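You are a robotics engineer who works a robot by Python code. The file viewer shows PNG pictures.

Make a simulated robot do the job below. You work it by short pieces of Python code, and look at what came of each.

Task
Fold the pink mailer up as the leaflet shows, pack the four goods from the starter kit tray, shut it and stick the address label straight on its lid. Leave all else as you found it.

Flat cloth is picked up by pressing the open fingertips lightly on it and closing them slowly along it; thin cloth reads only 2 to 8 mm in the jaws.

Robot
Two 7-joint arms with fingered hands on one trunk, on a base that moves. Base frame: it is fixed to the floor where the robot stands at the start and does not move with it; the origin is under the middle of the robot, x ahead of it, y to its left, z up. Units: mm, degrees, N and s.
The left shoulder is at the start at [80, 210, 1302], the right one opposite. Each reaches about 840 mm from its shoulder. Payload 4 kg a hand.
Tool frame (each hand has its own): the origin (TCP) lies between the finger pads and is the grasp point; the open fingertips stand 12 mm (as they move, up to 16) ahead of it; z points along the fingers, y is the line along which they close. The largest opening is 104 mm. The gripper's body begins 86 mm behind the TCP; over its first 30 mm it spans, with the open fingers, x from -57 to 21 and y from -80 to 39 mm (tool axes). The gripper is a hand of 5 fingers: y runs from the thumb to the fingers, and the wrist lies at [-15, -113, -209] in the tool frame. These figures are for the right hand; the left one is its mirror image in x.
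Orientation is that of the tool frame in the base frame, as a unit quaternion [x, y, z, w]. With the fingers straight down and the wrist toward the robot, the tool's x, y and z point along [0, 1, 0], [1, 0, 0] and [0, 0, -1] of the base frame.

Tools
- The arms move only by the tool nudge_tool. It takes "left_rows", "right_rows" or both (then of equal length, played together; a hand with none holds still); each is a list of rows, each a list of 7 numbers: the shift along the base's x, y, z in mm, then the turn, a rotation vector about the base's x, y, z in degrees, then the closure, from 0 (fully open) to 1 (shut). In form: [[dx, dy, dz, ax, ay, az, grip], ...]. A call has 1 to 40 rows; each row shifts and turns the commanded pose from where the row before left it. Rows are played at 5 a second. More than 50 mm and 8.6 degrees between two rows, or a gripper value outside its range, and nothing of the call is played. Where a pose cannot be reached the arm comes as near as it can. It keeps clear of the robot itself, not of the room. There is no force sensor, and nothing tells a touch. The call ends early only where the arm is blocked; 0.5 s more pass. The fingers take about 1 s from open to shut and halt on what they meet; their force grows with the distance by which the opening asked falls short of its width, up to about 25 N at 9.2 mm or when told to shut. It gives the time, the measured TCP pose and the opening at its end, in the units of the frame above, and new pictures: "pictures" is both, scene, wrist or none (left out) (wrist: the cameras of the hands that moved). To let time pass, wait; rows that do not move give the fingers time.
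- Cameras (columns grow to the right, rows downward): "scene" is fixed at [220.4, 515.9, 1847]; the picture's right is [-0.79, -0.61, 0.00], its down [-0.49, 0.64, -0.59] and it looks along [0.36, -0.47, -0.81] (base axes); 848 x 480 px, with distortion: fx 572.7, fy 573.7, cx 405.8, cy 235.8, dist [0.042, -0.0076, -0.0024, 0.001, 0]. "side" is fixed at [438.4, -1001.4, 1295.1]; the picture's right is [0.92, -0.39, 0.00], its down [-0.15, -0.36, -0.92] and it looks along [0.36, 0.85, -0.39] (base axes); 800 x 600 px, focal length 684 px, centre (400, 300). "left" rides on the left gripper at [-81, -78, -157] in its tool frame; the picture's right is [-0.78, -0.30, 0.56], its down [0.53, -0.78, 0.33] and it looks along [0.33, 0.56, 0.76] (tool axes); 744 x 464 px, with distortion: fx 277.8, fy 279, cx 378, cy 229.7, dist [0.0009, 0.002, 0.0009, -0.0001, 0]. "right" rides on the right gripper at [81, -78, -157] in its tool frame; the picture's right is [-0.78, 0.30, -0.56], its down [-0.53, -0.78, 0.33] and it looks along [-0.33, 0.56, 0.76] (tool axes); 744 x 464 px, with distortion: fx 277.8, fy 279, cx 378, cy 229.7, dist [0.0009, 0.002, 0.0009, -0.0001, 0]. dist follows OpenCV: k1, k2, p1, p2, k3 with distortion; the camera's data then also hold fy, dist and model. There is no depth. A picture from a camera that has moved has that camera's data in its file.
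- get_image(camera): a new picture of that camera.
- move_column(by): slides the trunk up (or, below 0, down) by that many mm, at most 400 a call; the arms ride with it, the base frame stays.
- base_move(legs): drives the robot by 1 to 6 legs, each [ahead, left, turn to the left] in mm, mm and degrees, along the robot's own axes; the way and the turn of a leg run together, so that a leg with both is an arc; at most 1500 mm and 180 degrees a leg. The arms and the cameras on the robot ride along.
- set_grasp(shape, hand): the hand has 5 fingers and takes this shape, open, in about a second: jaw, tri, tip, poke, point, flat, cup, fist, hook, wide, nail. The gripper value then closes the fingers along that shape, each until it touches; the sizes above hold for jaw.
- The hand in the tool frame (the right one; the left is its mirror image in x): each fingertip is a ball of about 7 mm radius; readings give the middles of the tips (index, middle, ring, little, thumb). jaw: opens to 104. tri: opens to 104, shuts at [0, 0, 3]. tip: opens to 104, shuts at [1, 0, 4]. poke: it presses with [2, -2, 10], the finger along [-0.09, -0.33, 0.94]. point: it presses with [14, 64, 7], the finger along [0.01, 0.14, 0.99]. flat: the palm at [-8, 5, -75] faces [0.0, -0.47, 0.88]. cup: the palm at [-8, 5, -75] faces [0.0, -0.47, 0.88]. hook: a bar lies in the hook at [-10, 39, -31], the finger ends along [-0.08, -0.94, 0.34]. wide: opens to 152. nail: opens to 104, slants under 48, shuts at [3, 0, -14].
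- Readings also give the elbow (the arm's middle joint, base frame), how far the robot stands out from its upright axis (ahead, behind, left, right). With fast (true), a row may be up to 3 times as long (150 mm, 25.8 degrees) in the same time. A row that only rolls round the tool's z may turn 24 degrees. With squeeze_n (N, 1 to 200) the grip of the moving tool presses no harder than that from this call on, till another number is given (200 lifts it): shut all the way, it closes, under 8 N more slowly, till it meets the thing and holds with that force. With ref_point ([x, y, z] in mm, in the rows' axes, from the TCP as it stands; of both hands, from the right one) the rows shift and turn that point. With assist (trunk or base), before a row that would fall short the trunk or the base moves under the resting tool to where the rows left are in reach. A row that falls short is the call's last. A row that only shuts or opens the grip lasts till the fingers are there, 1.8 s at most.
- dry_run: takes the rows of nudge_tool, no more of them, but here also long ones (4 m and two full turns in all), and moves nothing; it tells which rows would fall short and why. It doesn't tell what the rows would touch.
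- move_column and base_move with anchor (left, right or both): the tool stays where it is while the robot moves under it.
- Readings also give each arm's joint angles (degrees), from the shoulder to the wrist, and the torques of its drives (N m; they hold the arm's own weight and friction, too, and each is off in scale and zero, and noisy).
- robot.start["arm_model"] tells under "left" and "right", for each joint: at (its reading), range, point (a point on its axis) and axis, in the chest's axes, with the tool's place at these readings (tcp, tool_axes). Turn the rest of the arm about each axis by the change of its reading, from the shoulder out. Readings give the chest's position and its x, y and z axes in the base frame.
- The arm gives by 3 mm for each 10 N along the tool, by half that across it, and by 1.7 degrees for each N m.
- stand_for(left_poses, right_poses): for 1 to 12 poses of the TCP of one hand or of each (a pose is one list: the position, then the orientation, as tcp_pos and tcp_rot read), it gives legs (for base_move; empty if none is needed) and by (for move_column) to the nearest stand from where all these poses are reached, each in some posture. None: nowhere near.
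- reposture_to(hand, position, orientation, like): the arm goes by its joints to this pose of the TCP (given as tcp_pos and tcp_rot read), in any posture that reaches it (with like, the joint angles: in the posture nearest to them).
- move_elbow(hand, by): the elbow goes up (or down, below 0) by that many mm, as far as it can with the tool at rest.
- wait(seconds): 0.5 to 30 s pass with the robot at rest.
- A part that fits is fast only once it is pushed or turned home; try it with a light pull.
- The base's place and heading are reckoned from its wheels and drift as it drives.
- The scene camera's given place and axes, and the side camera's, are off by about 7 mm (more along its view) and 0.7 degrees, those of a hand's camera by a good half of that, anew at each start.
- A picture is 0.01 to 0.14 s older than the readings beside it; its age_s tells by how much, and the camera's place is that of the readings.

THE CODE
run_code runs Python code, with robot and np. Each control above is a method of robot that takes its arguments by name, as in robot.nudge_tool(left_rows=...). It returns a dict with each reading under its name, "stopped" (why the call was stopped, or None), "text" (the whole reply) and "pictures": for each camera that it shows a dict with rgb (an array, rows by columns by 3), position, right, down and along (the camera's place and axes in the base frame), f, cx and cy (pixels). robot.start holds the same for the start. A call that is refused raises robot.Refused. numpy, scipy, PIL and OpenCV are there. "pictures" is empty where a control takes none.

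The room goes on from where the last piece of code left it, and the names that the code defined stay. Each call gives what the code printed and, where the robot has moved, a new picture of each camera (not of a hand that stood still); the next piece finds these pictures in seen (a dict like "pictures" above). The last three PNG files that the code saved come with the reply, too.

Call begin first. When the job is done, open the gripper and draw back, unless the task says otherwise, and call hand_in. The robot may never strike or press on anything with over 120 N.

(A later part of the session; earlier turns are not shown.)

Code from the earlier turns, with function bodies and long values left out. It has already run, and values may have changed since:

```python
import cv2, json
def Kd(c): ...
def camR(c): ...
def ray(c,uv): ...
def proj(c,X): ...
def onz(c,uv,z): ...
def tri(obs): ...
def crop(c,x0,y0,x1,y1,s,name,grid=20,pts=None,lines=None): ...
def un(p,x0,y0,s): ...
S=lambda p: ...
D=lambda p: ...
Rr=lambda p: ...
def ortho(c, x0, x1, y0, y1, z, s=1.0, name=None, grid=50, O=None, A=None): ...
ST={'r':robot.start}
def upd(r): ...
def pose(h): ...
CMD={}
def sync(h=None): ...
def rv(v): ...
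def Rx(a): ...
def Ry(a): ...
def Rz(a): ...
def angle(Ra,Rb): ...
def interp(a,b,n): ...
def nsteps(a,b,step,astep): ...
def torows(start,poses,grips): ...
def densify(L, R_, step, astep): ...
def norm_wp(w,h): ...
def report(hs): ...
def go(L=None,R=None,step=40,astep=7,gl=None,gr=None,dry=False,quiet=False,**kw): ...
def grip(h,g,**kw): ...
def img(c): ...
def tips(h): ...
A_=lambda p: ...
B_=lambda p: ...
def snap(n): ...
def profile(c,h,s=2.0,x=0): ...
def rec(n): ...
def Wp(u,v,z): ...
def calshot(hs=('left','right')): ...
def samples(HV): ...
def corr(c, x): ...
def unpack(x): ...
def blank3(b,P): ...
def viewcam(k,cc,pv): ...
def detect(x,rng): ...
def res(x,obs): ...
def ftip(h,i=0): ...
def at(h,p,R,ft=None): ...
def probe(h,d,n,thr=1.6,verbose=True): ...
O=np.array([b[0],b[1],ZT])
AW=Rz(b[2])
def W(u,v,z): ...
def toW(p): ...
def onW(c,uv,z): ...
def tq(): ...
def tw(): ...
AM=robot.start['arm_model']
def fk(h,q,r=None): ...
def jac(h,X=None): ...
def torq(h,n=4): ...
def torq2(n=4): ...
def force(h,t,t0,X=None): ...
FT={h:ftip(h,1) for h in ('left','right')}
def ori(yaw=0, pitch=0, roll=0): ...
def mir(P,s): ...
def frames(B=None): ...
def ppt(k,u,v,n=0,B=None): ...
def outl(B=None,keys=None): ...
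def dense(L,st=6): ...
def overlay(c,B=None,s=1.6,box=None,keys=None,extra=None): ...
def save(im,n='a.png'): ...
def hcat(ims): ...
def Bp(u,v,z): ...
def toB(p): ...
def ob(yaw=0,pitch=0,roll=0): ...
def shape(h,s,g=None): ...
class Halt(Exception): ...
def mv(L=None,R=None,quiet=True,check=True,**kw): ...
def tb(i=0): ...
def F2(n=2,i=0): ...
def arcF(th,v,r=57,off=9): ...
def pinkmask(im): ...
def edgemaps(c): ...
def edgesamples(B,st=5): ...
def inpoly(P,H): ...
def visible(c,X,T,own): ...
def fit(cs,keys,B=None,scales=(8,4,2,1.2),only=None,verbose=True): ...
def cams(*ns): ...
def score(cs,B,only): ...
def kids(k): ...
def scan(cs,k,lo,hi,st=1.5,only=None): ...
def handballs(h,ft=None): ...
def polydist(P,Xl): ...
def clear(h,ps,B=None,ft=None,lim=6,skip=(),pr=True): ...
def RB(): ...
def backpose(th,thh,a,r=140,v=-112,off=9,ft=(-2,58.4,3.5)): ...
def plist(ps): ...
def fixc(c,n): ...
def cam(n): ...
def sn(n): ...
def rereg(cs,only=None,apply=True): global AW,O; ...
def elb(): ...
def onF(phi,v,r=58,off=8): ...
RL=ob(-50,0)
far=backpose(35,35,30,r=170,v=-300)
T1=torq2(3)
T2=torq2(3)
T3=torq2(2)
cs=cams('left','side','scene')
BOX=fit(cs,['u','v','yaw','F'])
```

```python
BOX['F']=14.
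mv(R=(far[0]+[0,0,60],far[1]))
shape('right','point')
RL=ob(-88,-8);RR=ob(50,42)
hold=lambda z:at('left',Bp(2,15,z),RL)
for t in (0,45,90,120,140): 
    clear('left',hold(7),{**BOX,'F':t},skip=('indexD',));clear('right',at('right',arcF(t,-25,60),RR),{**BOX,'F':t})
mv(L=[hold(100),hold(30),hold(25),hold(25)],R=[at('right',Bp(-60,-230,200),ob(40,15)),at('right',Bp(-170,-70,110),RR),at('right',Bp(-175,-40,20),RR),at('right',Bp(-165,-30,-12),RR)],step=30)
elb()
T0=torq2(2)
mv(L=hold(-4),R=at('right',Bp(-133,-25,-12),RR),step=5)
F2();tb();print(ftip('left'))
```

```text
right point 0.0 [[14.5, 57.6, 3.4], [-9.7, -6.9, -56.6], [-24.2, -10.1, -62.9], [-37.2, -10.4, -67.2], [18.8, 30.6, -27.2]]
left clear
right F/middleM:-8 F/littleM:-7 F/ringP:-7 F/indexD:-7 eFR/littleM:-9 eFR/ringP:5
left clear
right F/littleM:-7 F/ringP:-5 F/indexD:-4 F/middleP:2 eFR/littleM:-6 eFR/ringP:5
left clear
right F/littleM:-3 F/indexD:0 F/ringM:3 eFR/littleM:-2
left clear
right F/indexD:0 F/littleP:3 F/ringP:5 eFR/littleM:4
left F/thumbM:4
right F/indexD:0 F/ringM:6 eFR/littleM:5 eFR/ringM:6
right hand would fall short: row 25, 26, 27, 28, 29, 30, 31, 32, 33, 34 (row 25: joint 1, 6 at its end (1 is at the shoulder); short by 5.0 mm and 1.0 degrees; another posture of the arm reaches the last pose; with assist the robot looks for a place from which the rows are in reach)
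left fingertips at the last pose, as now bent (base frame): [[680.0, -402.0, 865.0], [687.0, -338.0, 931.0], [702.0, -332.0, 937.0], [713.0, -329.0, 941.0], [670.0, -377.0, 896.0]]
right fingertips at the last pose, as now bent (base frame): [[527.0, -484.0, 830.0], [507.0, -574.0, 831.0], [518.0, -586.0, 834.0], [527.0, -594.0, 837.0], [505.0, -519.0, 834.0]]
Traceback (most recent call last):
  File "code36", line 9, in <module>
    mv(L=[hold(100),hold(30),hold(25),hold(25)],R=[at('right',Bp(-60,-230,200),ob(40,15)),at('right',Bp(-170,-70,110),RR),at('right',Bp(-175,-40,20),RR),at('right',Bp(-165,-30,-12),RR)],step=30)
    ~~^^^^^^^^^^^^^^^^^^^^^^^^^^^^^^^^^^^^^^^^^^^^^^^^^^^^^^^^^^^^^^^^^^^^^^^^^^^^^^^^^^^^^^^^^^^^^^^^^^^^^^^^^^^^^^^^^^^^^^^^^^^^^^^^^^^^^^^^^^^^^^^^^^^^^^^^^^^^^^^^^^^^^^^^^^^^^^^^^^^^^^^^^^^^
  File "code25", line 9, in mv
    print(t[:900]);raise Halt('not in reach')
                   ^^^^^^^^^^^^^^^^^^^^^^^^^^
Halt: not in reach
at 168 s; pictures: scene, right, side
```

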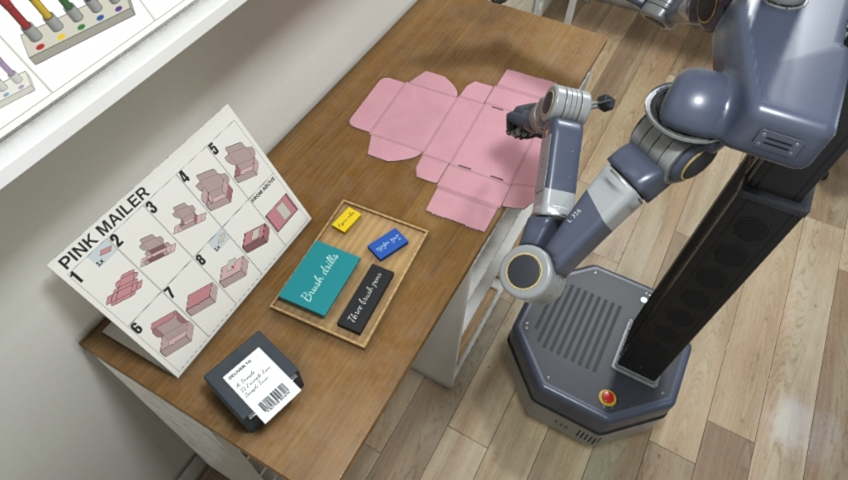

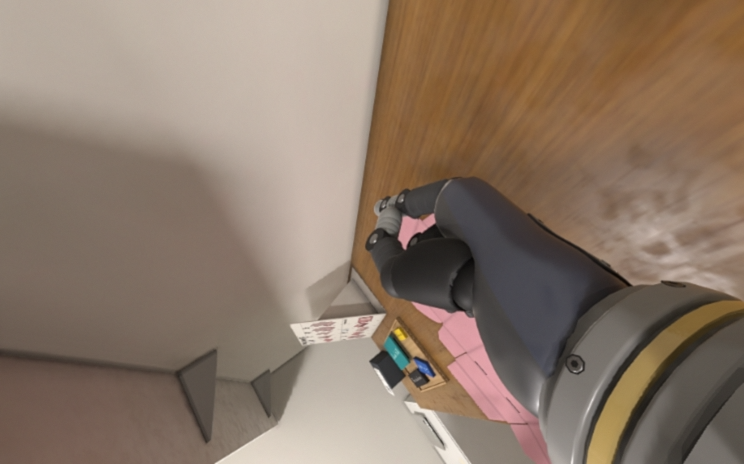

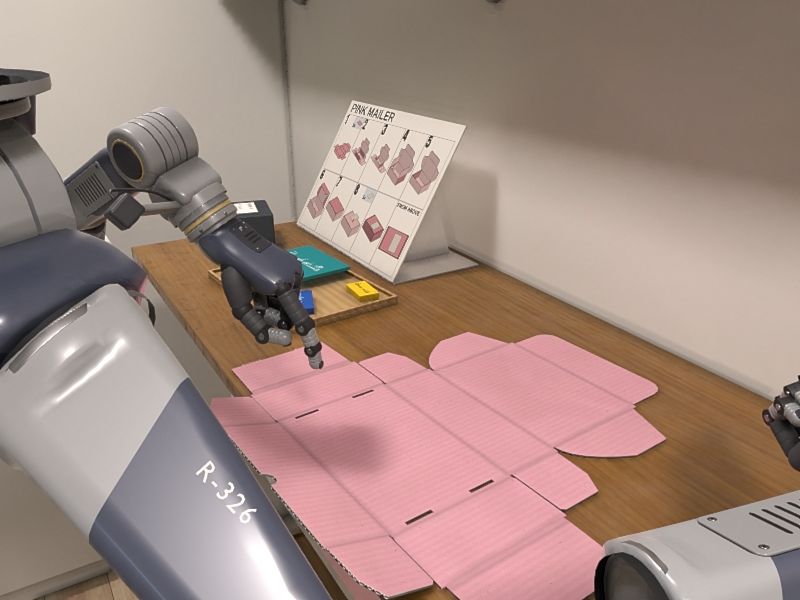

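```python
def rpos():
    x_,y_,hd=ST['r']['robot x, y, heading'];p=toW([x_,y_,0]);return p[0],p[1],toW(ST['r']['chest position'])[2],hd-np.degrees(np.arctan2(AW[1,0],AW[0,0]))
def stand(u=None,v=None,z=None,turn=0.,anchor=None):
    u0,v0,z0,hd=rpos();kw={'anchor':anchor} if anchor else {}
    if z is not None and z>z0+3: upd(robot.move_column(by=float(z-z0),**kw))
    if u is not None or v is not None or turn:
        d=Rz(-hd)@np.array([0 if u is None else u-u0,0 if v is None else v-v0,0]);upd(robot.base_move(legs=[[float(d[0]),float(d[1]),float(turn)]],**kw))
    if z is not None and z<z0-3: upd(robot.move_column(by=float(z-z0),**kw))
    sync();print('stand',np.round(rpos(),1))
mv(R=at('right',Bp(40,-230,150),ob(30,10)),L=at('left',Bp(40,200,150),ob(-30,10)))
stand(u=-605,z=420)
rereg(cams('left','right'),apply=False)
FT['right']=ftip('right');print(FT)
RR=ob(22,42)
for t in (15,45,90,120,140): clear('right',at('right',arcF(t,-25,60),RR),{**BOX,'F':t})
mv(L=[hold(150),hold(30),hold(25),hold(25)],R=[at('right',Bp(-120,-150,180),ob(25,25)),at('right',Bp(-170,-70,110),RR),at('right',Bp(-175,-40,20),RR),at('right',Bp(-165,-30,-12),RR)],step=30)
elb()
T0=torq2(2)
mv(L=hold(-4),R=at('right',Bp(-133,-25,-12),RR),step=5)
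F2();tb();print(ftip('left'))
```

```text
stand [-603.3   18.1  421.2   -0.7]
{'u': -75.8, 'v': 0.9, 'yaw': 3.7} med 0.47 [466, 480]
drift [-4.2  1.1  0.2]
{'left': array([-13.8,  63. ,  -0.3]), 'right': array([14.5, 57.6,  3.4])}
right F/indexD:-8
right F/indexD:-2
right F/indexD:0
right F/indexD:0
right F/indexD:0
elbows W [-289.2  351.8  278.3] [-550.4   34.7  221.5] q [ 24.  62. -80.  61.  84. -66. -54.] [  84.  -45.  -12.   91.   68.  -85. -133.]
F {'left': array([  1.4,  -7. , -17.7]), 'right': array([ 1. ,  0.5, -0.1])}
tips(B) L [ 0.6 15.9  8.8] R [-133.7  -24.   -14.1]
[-13.5  61.8  -0.5]
at 185 s; pictures: scene, right, left, side
```

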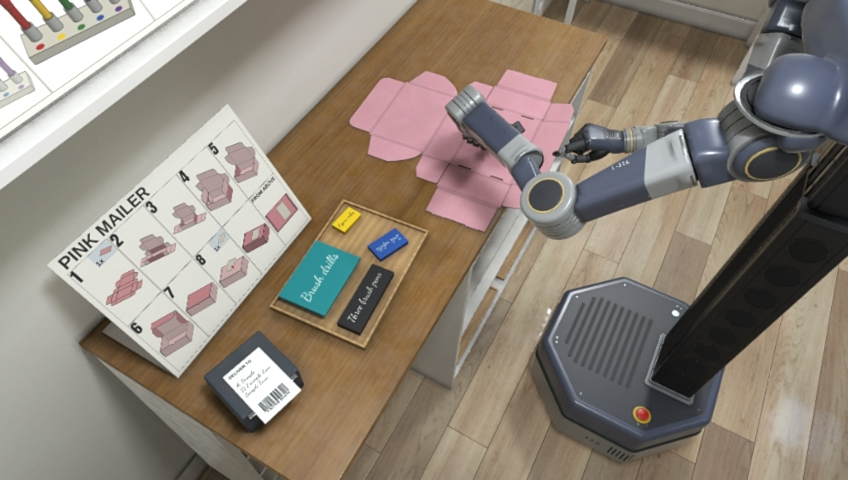

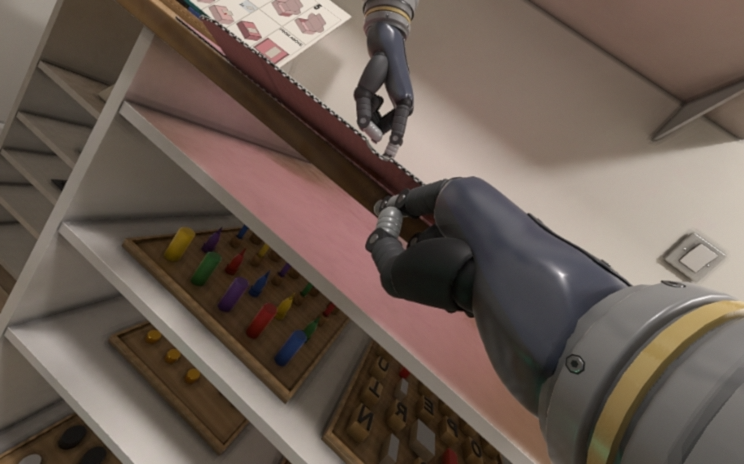

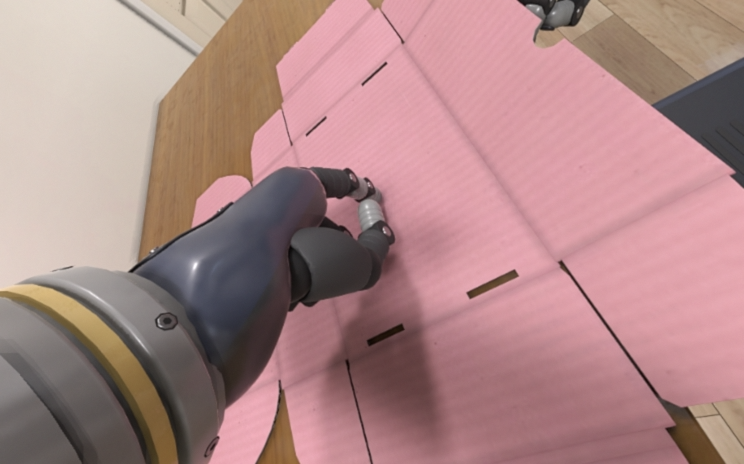

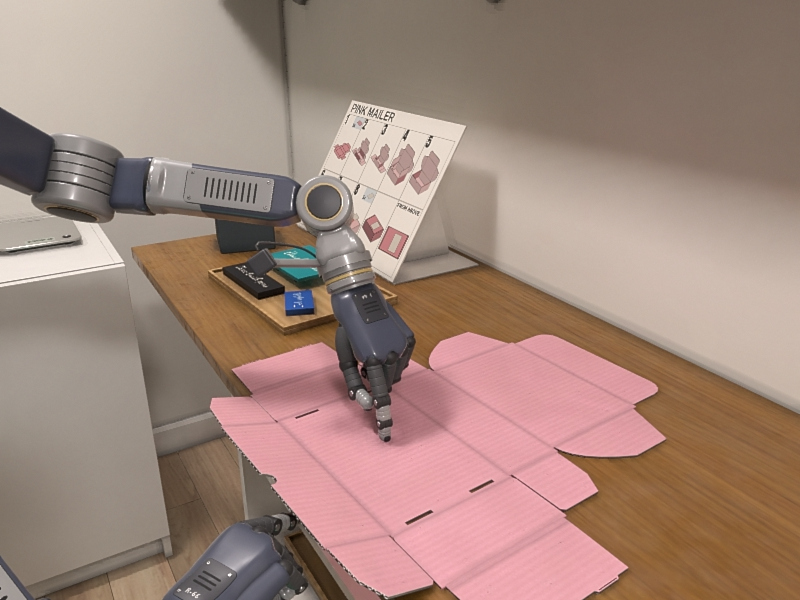

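```python
rereg(cams('left'))
log=[]
t0=10
for t1 in (45,90,110,130):
    mv(R=[at('right',arcF(t,-25,61 if t<80 else 61-(t-80)*.06),RR) for t in range(t0,t1+1,5)],step=6);t0=t1+5
    F2(1);tb();cs=cams('left','side','scene');scan(cs,'F',t1-25,t1+12);BOX=fit(cs,['u','v','yaw','F'],scales=(4,2,1.2));log.append(cs[1])
save(hcat([overlay(c,s=1,box=(220,300,620,600),keys=['base']) for c in log]))
```

```text
{'u': -82.3, 'v': 10.9, 'yaw': 3.3} med 1.01 [209]
drift [-10.7  11.   -0.2]
F {'left': array([  0.5,  -2.4, -18. ]), 'right': array([3.3, 1.1, 1.3])}
tips(B) L [12.6  1.9  7.8] R [-121.   -24.4   43.5]
F [(50.0, 149), (56.0, 88), (36.5, 38)]
{'u': -71.3, 'v': -0.6, 'yaw': 3.8, 'F': 49.2} med 0.45 [250, 461, 473]
F {'left': array([ -0.3,  -1.9, -17.6]), 'right': array([6.9, 0.7, 1.3])}
tips(B) L [11.6  2.5  8.3] R [-81.4 -24.1  68.3]
F [(87.5, 141), (90.5, 127), (95.0, 65)]
{'u': -71.2, 'v': -0.4, 'yaw': 3.7, 'F': 87.0} med 0.51 [222, 479, 498]
F {'left': array([ -0.1,  -1.1, -17.6]), 'right': array([ 8. ,  1. , -0.2])}
tips(B) L [11.1  1.9  8.2] R [-60.3 -24.6  66.1]
F [(104.5, 174), (94.0, 40), (85.0, 39)]
{'u': -71.9, 'v': -0.3, 'yaw': 3.7, 'F': 105.7} med 0.61 [278, 460, 499]
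F {'left': array([ -0.4,  -0.3, -17.1]), 'right': array([ 9.3,  1.7, -0.5])}
tips(B) L [12.5  1.3  8.7] R [-42.8 -24.2  58. ]
F [(121.5, 184)]
{'u': -71.9, 'v': -0.5, 'yaw': 3.7, 'F': 121.3} med 0.59 [286, 465, 497]
at 195 s; pictures: scene, right, left, side, a.png
```

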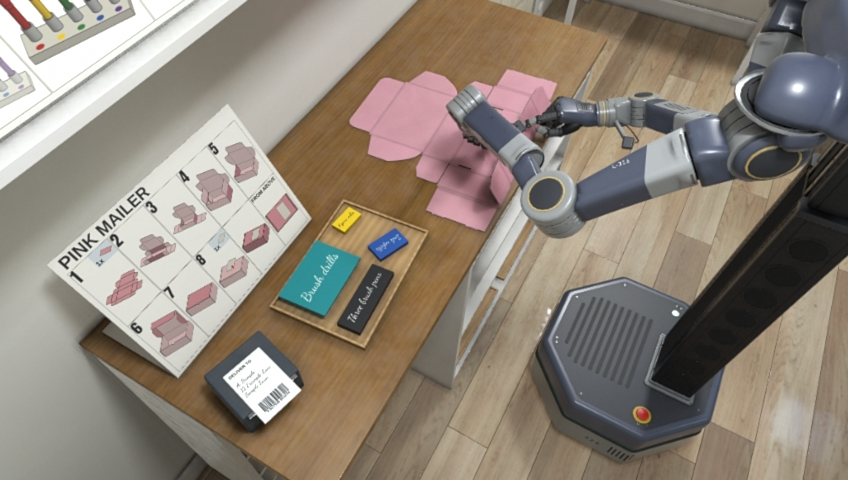

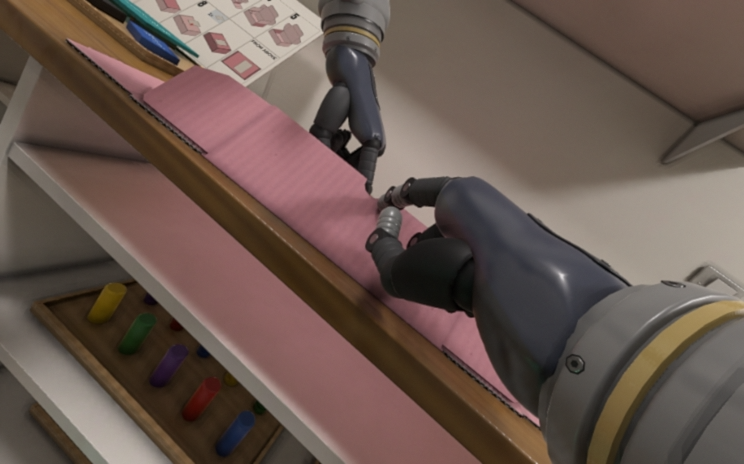

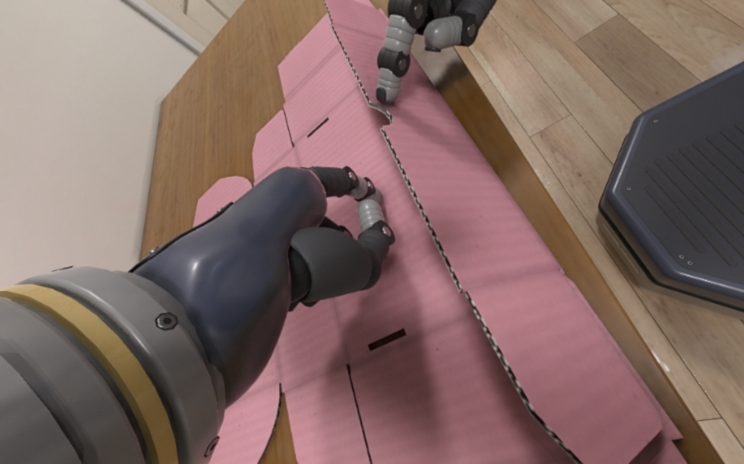

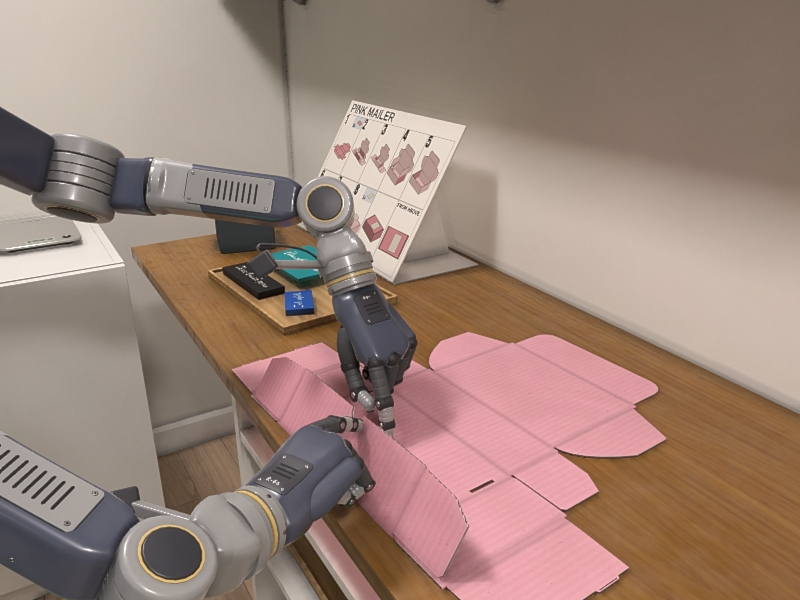

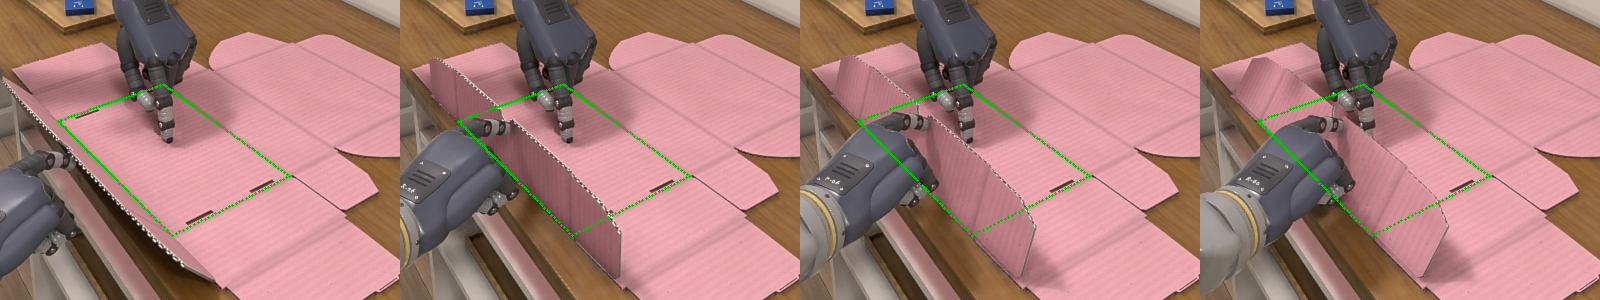

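```python
mv(R=[(CMD['right'][0]+RB()@[-25,0,4],None),(CMD['right'][0]+RB()@[-80,0,0],None)],step=6)
cs=cams('left','side','scene');scan(cs,'F',35,110)
upd(robot.wait(seconds=8))
cs=cams('side','scene');scan(cs,'F',35,110);BOX=fit(cs,['u','v','yaw','F'],scales=(4,2,1.2))
mv(L=(CMD['left'][0]+[0,0,60],None),step=8)
B0=dict(BOX);O=O+AW@np.array([6.5,-9.9,0])
rereg(cams('left'),apply=False)
```

```text
F [(81.5, 142), (56.0, 61), (96.5, 47)]
F [(81.5, 157), (59.0, 76), (56.0, 74)]
{'u': -70.9, 'v': -0.8, 'yaw': 3.8, 'F': 80.8} med 0.36 [484, 496]
{'u': -73.3, 'v': 1.8, 'yaw': 4.1} med 1.83 [330]
drift [-2.4  2.6  0.3]
at 209 s; pictures: scene, right, left, side
```

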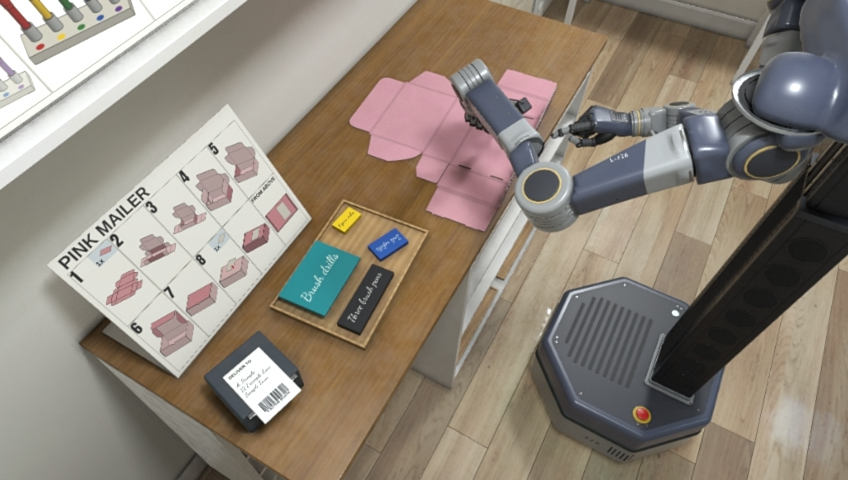

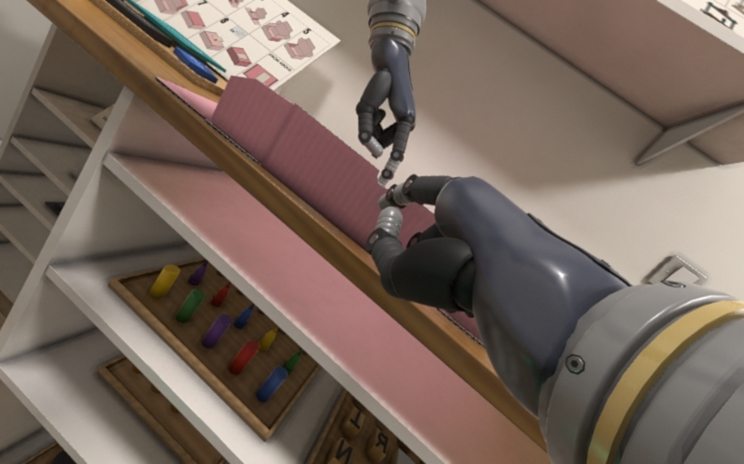

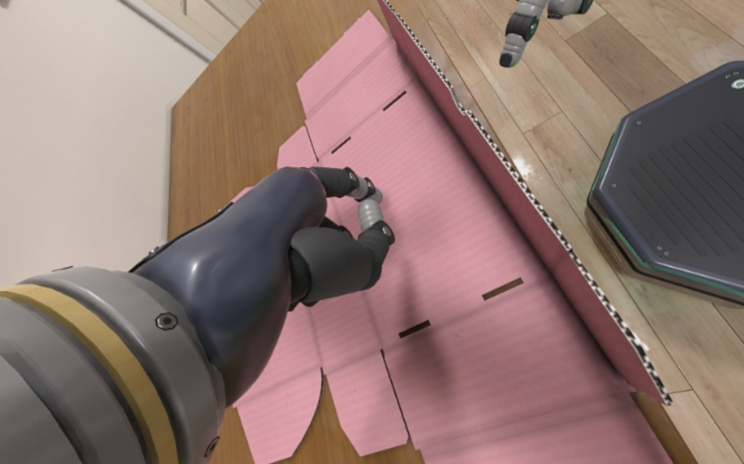

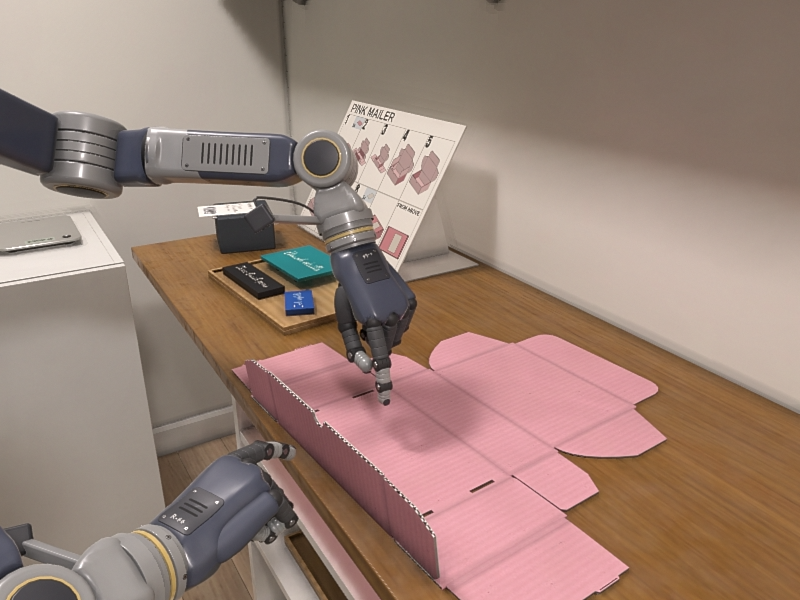

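```python
def tilted(h):
    t=np.degrees(np.arcsin(h/424));B=dict(BOX);d=351.6*(1-np.cos(np.radians(t)))
    B.update(pitch=t,z=1+351.6*np.sin(np.radians(t)),u=BOX['u']+d*np.cos(np.radians(BOX['yaw'])),v=BOX['v']+d*np.sin(np.radians(BOX['yaw'])));return B
def pinchF(h,v=-35,r=47):
    B=tilted(h);return (ppt('F',-72.5-r,v,-1,B),ob(0,90-BOX['F']-B['pitch']))
def arcB(th,v,r,off=9):
    t=np.radians(th);return Bp(72.5+r*np.cos(t)+off*np.sin(t),v,1+r*np.sin(t)-off*np.cos(t))
Bt=tilted(125)
ins=[at('right',Bp(200,-200,11),ob(70,22)),at('right',Bp(205,-143,11),ob(70,22)),at('right',Bp(200,-138,40),ob(70,40))]
for p_ in ins: clear('right',p_,Bt)
st1=[at('right',arcB(t,-135,128),ob(70+t/4,40)) for t in (25,40,55,70)]
for t,p_ in zip((25,40,55,70),st1): clear('right',p_,{**BOX,'B':t})
st2=[(t,at('right',arcB(t,-92,62),ob(95,p,ro))) for t,p,ro in ((45,30,0),(70,25,0),(90,20,10),(115,15,15),(135,10,20))]
for t,p_ in st2: print(t,toW(p_[0]+p_[1]@[-15,-113,-209]),end=' ');clear('right',p_,{**BOX,'B':t})
hold2=lambda z:at('left',Bp(-18,-40,z),ob(-88,-8,18))
for t in (90,115,135): clear('left',hold2(8),{**BOX,'B':t},skip=('indexD',))
print(rpos())
print(robot.stand_for(left_poses=[plist(p_) for p_ in (pinchF(0),pinchF(125),hold2(8))],right_poses=[plist(p_) for p_ in ins+st1+[s[1] for s in st2]])['text'])
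```

```text
right clear
right wR/indexM:-6
right wR/indexD:-7
right wR/indexD:-7
right wR/indexD:-8 wR/thumbD:5
right wR/indexD:-8 wR/thumbD:2
right wR/indexM:-8 wR/thumbD:1
45 [ 125.5 -331.1  137.1] right B/indexD:-7 lid/indexD:-7 eBR/thumbD:-7 wR/ringP:-10 wR/middleP:-10 wR/palm:-8 wR/indexM:0 wR/littleP:1 wR/thumbD:4
70 [ 103.5 -322.9  176.6] right B/indexD:-2 lid/indexM:-8 eBR/thumbM:-4 wR/palm:-14 wR/indexM:-8 wR/thumbD:-2 wR/middleP:4
90 [ 105.  -309.3  197. ] right B/indexD:2 lid/indexD:3 eBR/thumbM:5 wR/thumbD:3
115 [  92.3 -295.6  208.9] right B/indexD:4
135 [  89.4 -279.2  209.8] right B/indexD:5
left clear
left lid/wrist:-10 lid/palm:-6 lid/littleP:-1 tuck/wrist:-20 wL/wrist:-1
left lid/palm:-22 lid/middleP:-10 lid/ringP:-9 lid/wrist:-6 lid/thumbP:-4 lid/littleM:4 lid/indexP:5 tuck/cam:-8 tuck/wrist:-4 tuck/palm:6
(np.float64(-598.9270519251892), np.float64(14.991185717475076), np.float64(422.0), np.float64(-0.4691878122314108))
legs: [[150.0, -75.0, 0.0], [0.0, 0.0, 15.0]]
by: -200.0
at 209 s; pictures: scene, side
```

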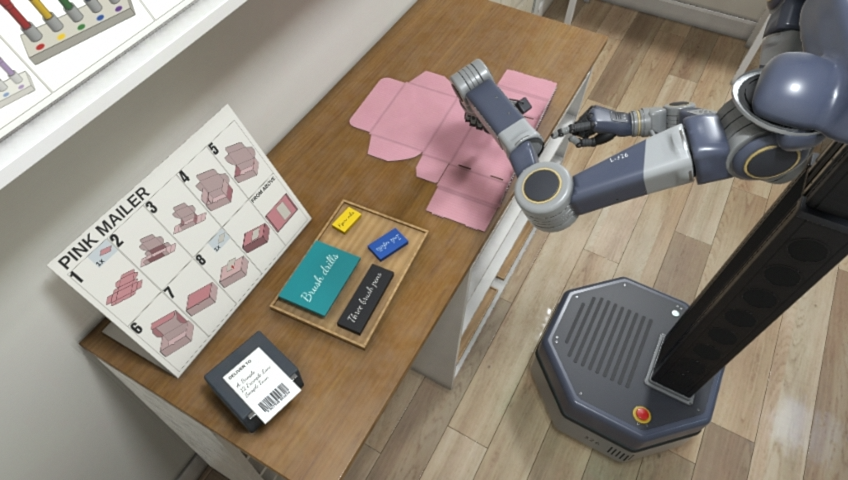

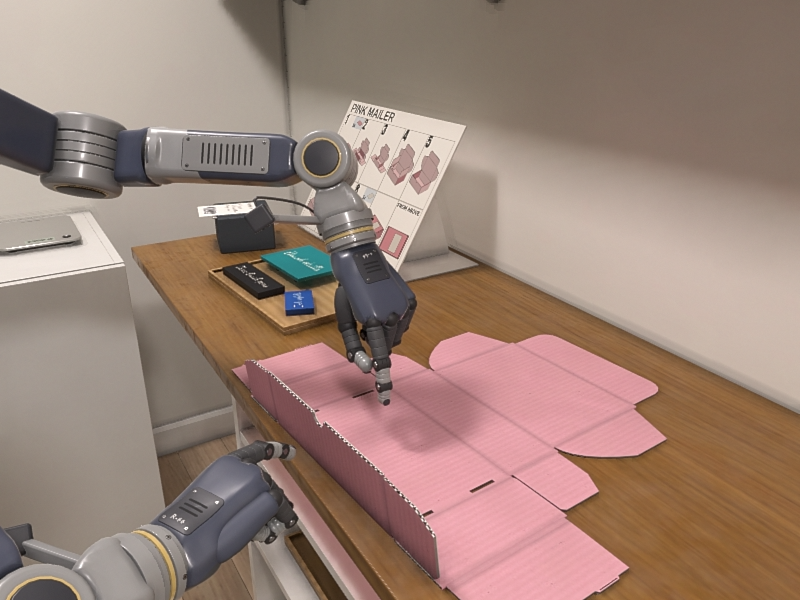

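```python
def armfk(h,q):
    m=AM[h];R=np.eye(3);t=np.zeros(3);ax=[];pt=[]
    for i in range(7):
        a=AX[h][i];p=PT[h][i];ax.append(R@a);pt.append(R@p+t)
        th=np.radians(q[i]-m['at'][i]);K=SK[h][i];Q=np.eye(3)+np.sin(th)*K+(1-np.cos(th))*K@K
        t=t+R@(p-Q@p);R=R@Q
    return R@np.array(m['tcp'])+t,R@np.array(m['tool_axes']).T,np.array(ax),np.array(pt)
AX={h:np.array(AM[h]['axis'])/np.linalg.norm(AM[h]['axis'],axis=1)[:,None] for h in AM};PT={h:np.array(AM[h]['point']) for h in AM}
SK={h:[np.array([[0,-a[2],a[1]],[a[2],0,-a[0]],[-a[1],a[0],0]]) for a in AX[h]] for h in AM}
RNG={h:np.array(AM[h]['range']) for h in AM}
def chest(st=None):
    if st is None: return np.array(ST['r']['chest position']),np.array(ST['r']['chest axes']).T
    return W(st[0]+3,st[1],st[2]),AW@Rz(st[3])
def ik(h,ps,q0,st=None,mg=6,it=40):
    c0,C=chest(st);pt_=C.T@(ps[0]-c0);Rt=C.T@ps[1];q=np.array(q0,float);lo,hi=RNG[h][:,0]+mg,RNG[h][:,1]-mg;lo[3]=max(lo[3],18)
    for i in range(it):
        p,R,ax,pt=armfk(h,q);E=Rt@R.T;w=cv2.Rodrigues(E)[0].ravel();e=np.r_[pt_-p,200*w]
        if np.linalg.norm(e)<.5: break
        J=np.vstack([np.cross(ax,p-pt).T,200*ax.T]);e=e*min(1,120/np.linalg.norm(e))
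        dq=J.T@np.linalg.solve(J@J.T+100*np.eye(6),e);bad=((q<=lo)&(dq<0))|((q>=hi)&(dq>0))
        if bad.any(): J[:,bad]=0;dq=J.T@np.linalg.solve(J@J.T+100*np.eye(6),e)
        q=np.clip(q+np.degrees(dq),lo,hi)
    err=np.linalg.norm(np.r_[pt_-p,200*w]);return q,err,toW(C@pt[3]+c0)
SEEDS=[[60,55,-70,90,50,-60,0],[30,80,-75,60,70,-70,0],[60,30,-40,90,90,-60,-40],[80,50,-110,100,20,-40,20],[50,80,-90,60,110,-70,-60],[55,55,-57,45,119,-67,60]]
def reach(h,P,st=None,pr=False):
    worst=0
    for ps in P:
        best=None
        for s in SEEDS:
            q,e,el=ik(h,ps,s,st);pen=e+(max(0,90-el[2]) if el[0]>-250 else 0)
            if best is None or pen<best[0]: best=(pen,q,el)
            if pen<1: break
        worst=max(worst,best[0])
        if pr: print(h,'pen %.0f'%best[0],best[1].round(),best[2].round())
    return worst
st2=[(t,at('right',arcB(t,-92,62),ob(92,p,ro))) for t,p,ro in ((58,25,15),(70,22,15),(90,20,10),(115,15,15),(135,10,20))]
PR=ins+st1+[s[1] for s in st2];PL=[pinchF(0),pinchF(125),hold2(8)]
for st in [(-490,0,360,0),(-490,-60,360,0),(-490,-60,300,10),(-490,-100,300,15),(-490,-100,360,20),(-490,-140,330,20),(-490,-140,280,25)]:
    print(st,[round(reach('right',[p_],st)) for p_ in PR],[round(reach('left',[p_],st)) for p_ in PL])
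```

```text
(-490, 0, 360, 0) [6, 0, 6, 16, 9, 1, 0, 2, 0, 0, 0, 0] [0, 0, 0]
(-490, -60, 360, 0) [0, 0, 0, 6, 0, 0, 0, 0, 0, 0, 0, 0] [0, 0, 0]
(-490, -60, 300, 10) [0, 0, 0, 0, 0, 0, 0, 0, 0, 0, 0, 0] [0, 0, 0]
(-490, -100, 300, 15) [0, 0, 0, 0, 0, 0, 0, 0, 0, 0, 0, 0] [0, 0, 0]
(-490, -100, 360, 20) [0, 0, 0, 0, 0, 0, 0, 0, 0, 0, 0, 0] [0, 0, 0]
(-490, -140, 330, 20) [0, 0, 0, 0, 0, 0, 0, 0, 0, 0, 0, 0] [0, 0, 0]
(-490, -140, 280, 25) [0, 0, 0, 0, 0, 0, 0, 0, 0, 0, 0, 0] [0, 0, 0]
at 209 s; pictures: none, as the robot has not moved
```

```python
mv(R=[(CMD['right'][0]+[0,0,120],None),at('right',Bp(-40,-170,270),ob(25,10))],L=[(CMD['left'][0]+[0,0,100],None),at('left',Bp(-20,260,270),ob(-40,5))])
elb()
upd(robot.move_elbow(hand='right',by=130));elb()
stand(u=-500,v=-65,z=335,turn=10)
mv(R=at('right',Bp(60,-240,150),ob(35,10)),L=at('left',Bp(50,230,150),ob(-35,10)));elb()
cs=cams('left','right');rereg(cs[:1],apply=False);rereg(cs[1:],apply=False);rereg(cs)
save(hcat([overlay(cam('left'),s=1.5,box=(300,0,744,464)),overlay(cam('right'),s=1.5,box=(0,0,444,464))]))
```

```text
right hand would fall short: row 8 (row 8: joint 1 at its end (1 is at the shoulder); short by 20.0 mm and 3.0 degrees; another posture of the arm reaches the last pose; with assist the robot looks for a place from which the rows are in reach)
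left fingertips at the last pose, as now bent (base frame): [[602.0, -171.0, 1111.0], [546.0, -116.0, 1161.0], [551.0, -100.0, 1167.0], [556.0, -89.0, 1171.0], [570.0, -157.0, 1135.0]]
right fingertips at the last pose, as now bent (base frame): [[679.0, -593.0, 1114.0], [631.0, -658.0, 1158.0], [637.0, -673.0, 1163.0], [644.0, -683.0, 1167.0], [647.0, -611.0, 1135.0]]
Traceback (most recent call last):
  File "code42", line 2, in <module>
    mv(R=[(CMD['right'][0]+[0,0,120],None),at('right',Bp(-40,-170,270),ob(25,10))],L=[(CMD['left'][0]+[0,0,100],None),at('left',Bp(-20,260,270),ob(-40,5))])
    ~~^^^^^^^^^^^^^^^^^^^^^^^^^^^^^^^^^^^^^^^^^^^^^^^^^^^^^^^^^^^^^^^^^^^^^^^^^^^^^^^^^^^^^^^^^^^^^^^^^^^^^^^^^^^^^^^^^^^^^^^^^^^^^^^^^^^^^^^^^^^^^^^^^^^^^^
  File "code25", line 9, in mv
    print(t[:900]);raise Halt('not in reach')
                   ^^^^^^^^^^^^^^^^^^^^^^^^^^
Halt: not in reach
at 209 s; pictures: scene, side
```

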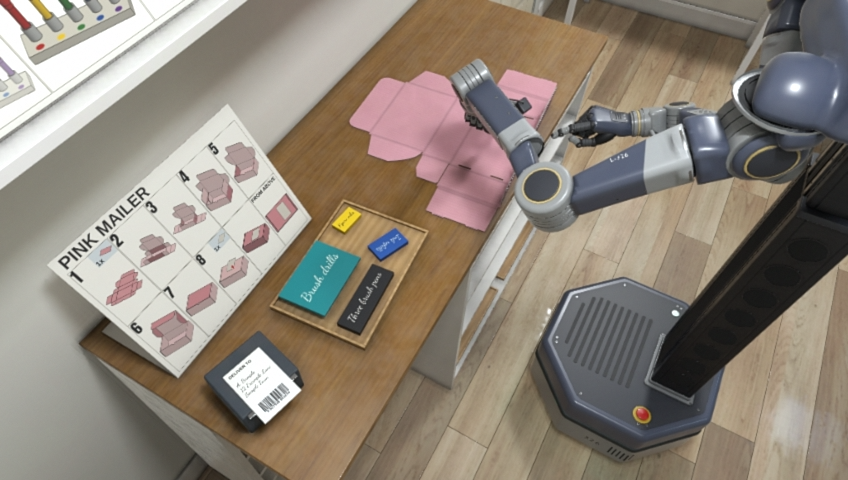

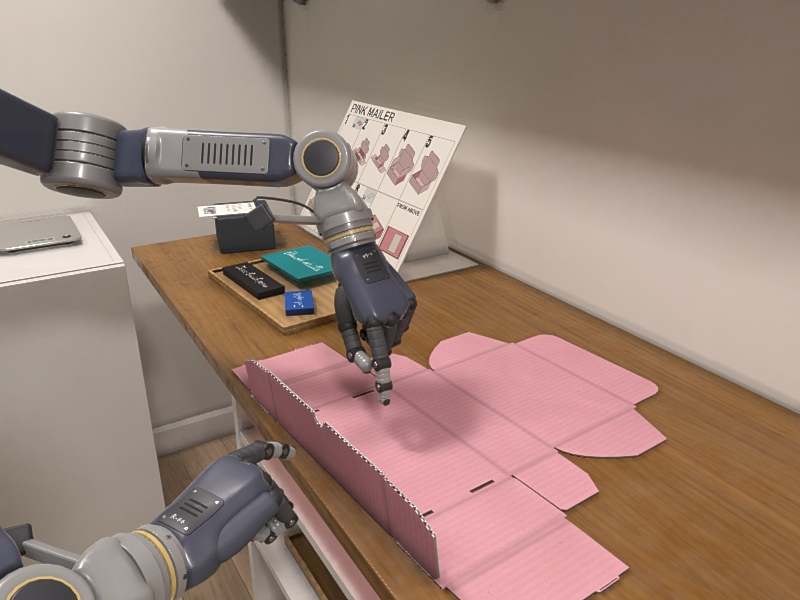

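```python
def repost(h,ps,like=None):
    kw={} if like is None else {'like':[float(a) for a in like]}
    l=plist(ps);r=upd(robot.reposture_to(hand=h,position=l[:3],orientation=l[3:],**kw))
    if r.get('stopped'): sync(h);raise Halt('stopped')
    CMD[h]=ps;report([h])
mv(L=[(CMD['left'][0]+[0,0,100],None),at('left',Bp(-20,260,270),ob(-40,5))])
mv(R=[at('right',Bp(-130,-60,140),ob(22,35)),at('right',Bp(-100,-200,200),ob(22,25))]);elb()
tg=at('right',Bp(-40,-200,270),ob(25,10));q,e,el=ik('right',tg,SEEDS[0]);print(q,e,el)
repost('right',tg,q);elb()
stand(u=-500,v=-65,z=335,turn=10)
mv(R=at('right',Bp(60,-240,150),ob(35,10)),L=at('left',Bp(50,230,150),ob(-35,10)));elb()
cs=cams('left','right');rereg(cs[:1],apply=False);rereg(cs[1:],apply=False);rereg(cs)
save(hcat([overlay(cam('left'),s=1.5,box=(300,0,744,464)),overlay(cam('right'),s=1.5,box=(0,0,444,464))]))
```

```text
elbows W [-486.2  500.7  302.7] [-540.7 -195.9  119.2] q [ 80.  69. -63. 108.  87. -80. -14.] [ 93.   3. -51. 126.  57. -90. -47.]
[ 74.6  61.6 -60.9 113.7  73.9 -78.7  -3. ] 0.041047373150130094 [-472.9 -446.7  269.7]
right pos [ 647.4 -671.5 1103.4] err [ 0.9 -1.5 -0.4] aerr 0.2 w 96.1 q [ 77.  66. -64. 114.  76. -75.  -1.] elb [ 345. -935. 1128.]
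elbows W [-487.1  501.3  301.7] [-479.3 -459.2  287.2] q [ 80.  69. -63. 108.  87. -80. -14.] [ 77.  66. -64. 114.  76. -75.  -1.]
stand [-497.9  -53.1  333.9    9.3]
elbows W [-454.8  423.7  178.4] [-368.4 -494.4  168.4] q [ 78.  60. -68. 108.  82. -74. -20.] [ 91.  57. -68. 116.  79. -76. -16.]
{'u': -69.9, 'v': 0.8, 'yaw': 4.2} med 0.47 [403]
drift [1.  1.6 0.5]
{'u': -68.6, 'v': -3.4, 'yaw': 3.9} med 0.49 [404]
drift [ 2.3 -2.5  0.1]
{'u': -69.4, 'v': -2.7, 'yaw': 4.2} med 0.74 [402, 401]
drift [ 1.5 -1.9  0.5]
at 222 s; pictures: scene, right, left, side, a.png
```

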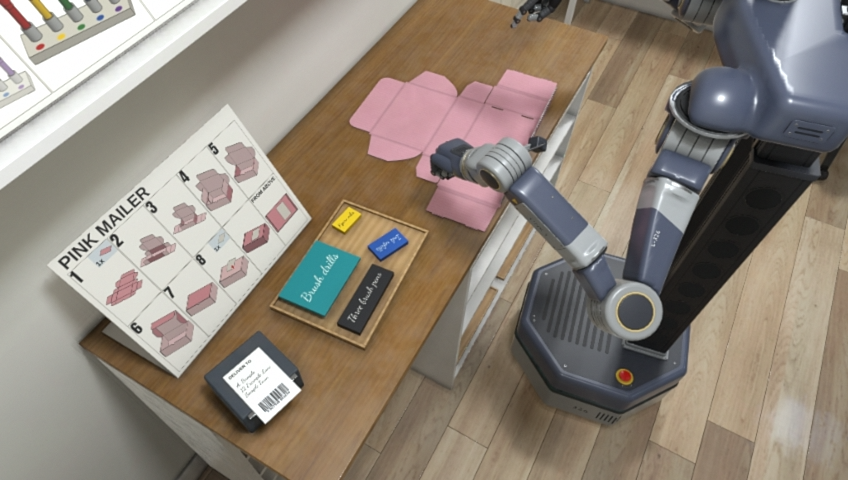

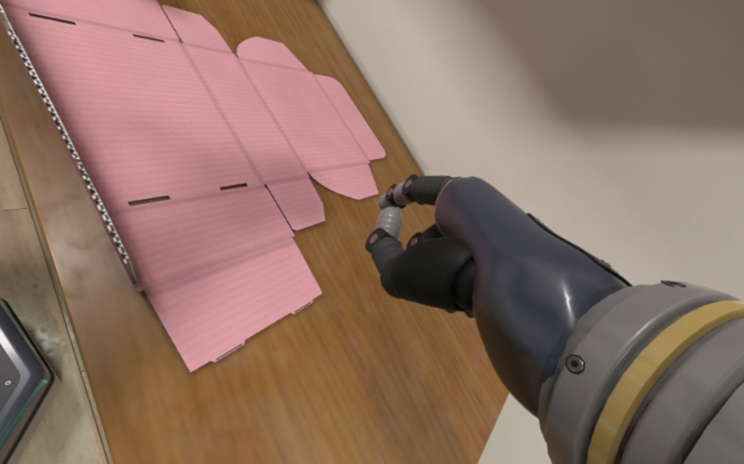

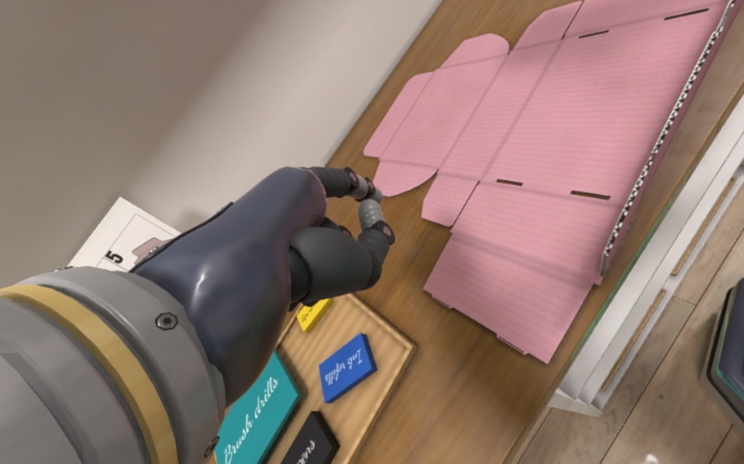

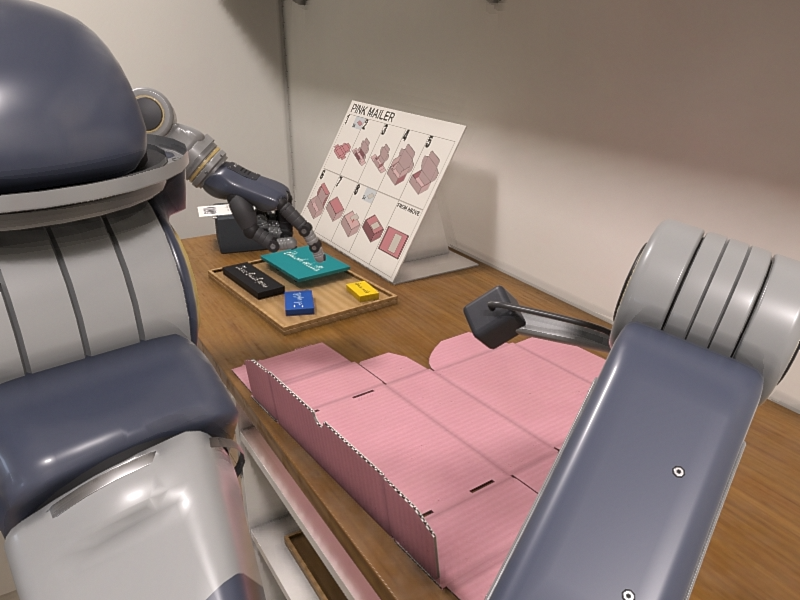

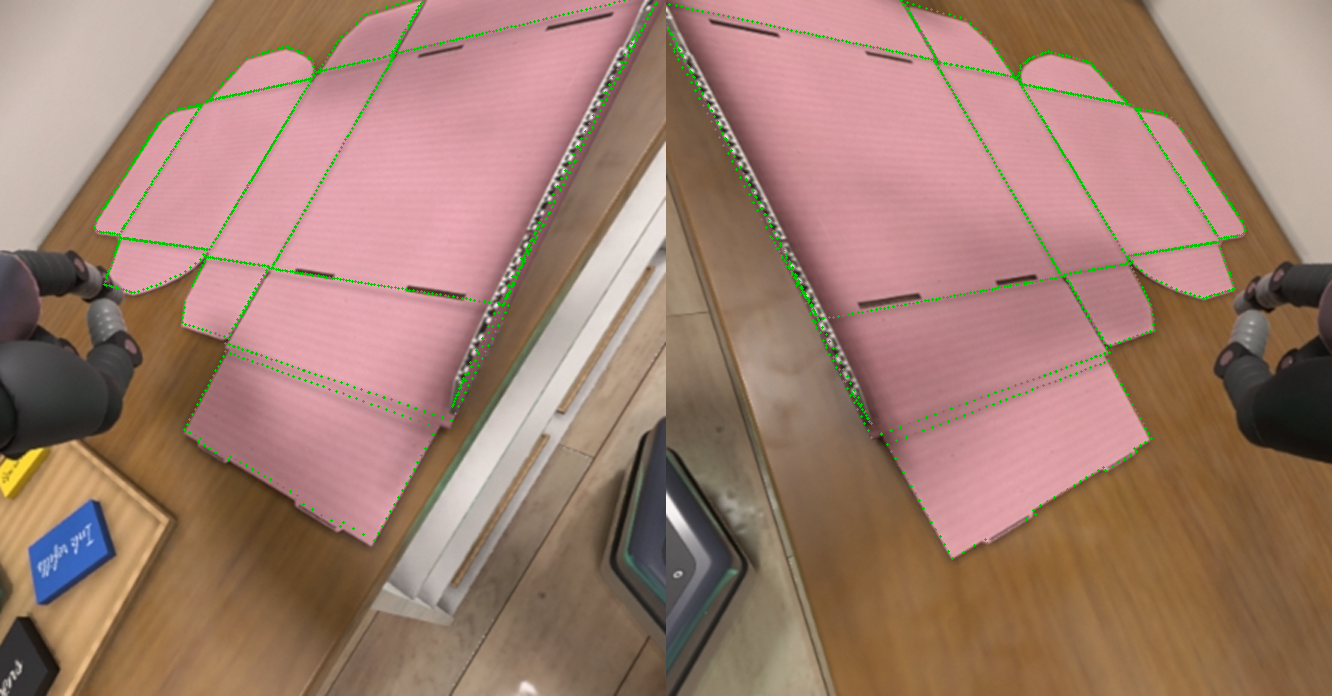

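```python
shape('left','jaw',.5)
pf=pinchF(0,35)
clear('left',pf)
mv(L=[(pf[0]+[0,0,90],pf[1]),(pf[0]+[0,0,45],pf[1])],R=at('right',Bp(190,-240,70),ob(70,22)),step=30) if False else None
mv(R=at('right',Bp(190,-240,70),ob(70,22)),step=30)
mv(L=[(pf[0]+[0,0,90],pf[1]),(pf[0]+[0,0,45],pf[1])],step=30);elb()
mv(L=pf,step=12)
grip('left',1,squeeze_n=15)
mv(L=[pinchF(h,35) for h in range(10,126,5)],step=8);elb()
print(ST['r']['left_width'])
```

```text
left jaw 51.5 [[-6.3, 32.3, 4.8], [10.9, 33.2, 3.9], [26.8, 33.3, -0.2], [42.4, 34.9, -12.0], [-0.6, -33.7, 2.9]]
left clear
elbows W [-202.4  318.7  251.2] [-205.3 -436.7  189.7] q [  18.   74.  -99.  131.   26. -106.  100.] [ 52.  64. -58.  42. 108. -83. -86.]
left width 0.0 [[-7.2, 2.3, 4.3], [11.2, 2.6, 1.3], [27.4, 2.1, 2.0], [43.2, 1.9, -12.2], [-1.4, -10.6, 2.9]]
elbows W [-201.7  336.   343.5] [-206.4 -435.6  194.1] q [  20.   92.  -77.  116.   68. -100.   86.] [ 52.  64. -58.  42. 108. -83. -86.]
0.0
at 239 s; pictures: scene, right, left, side
```

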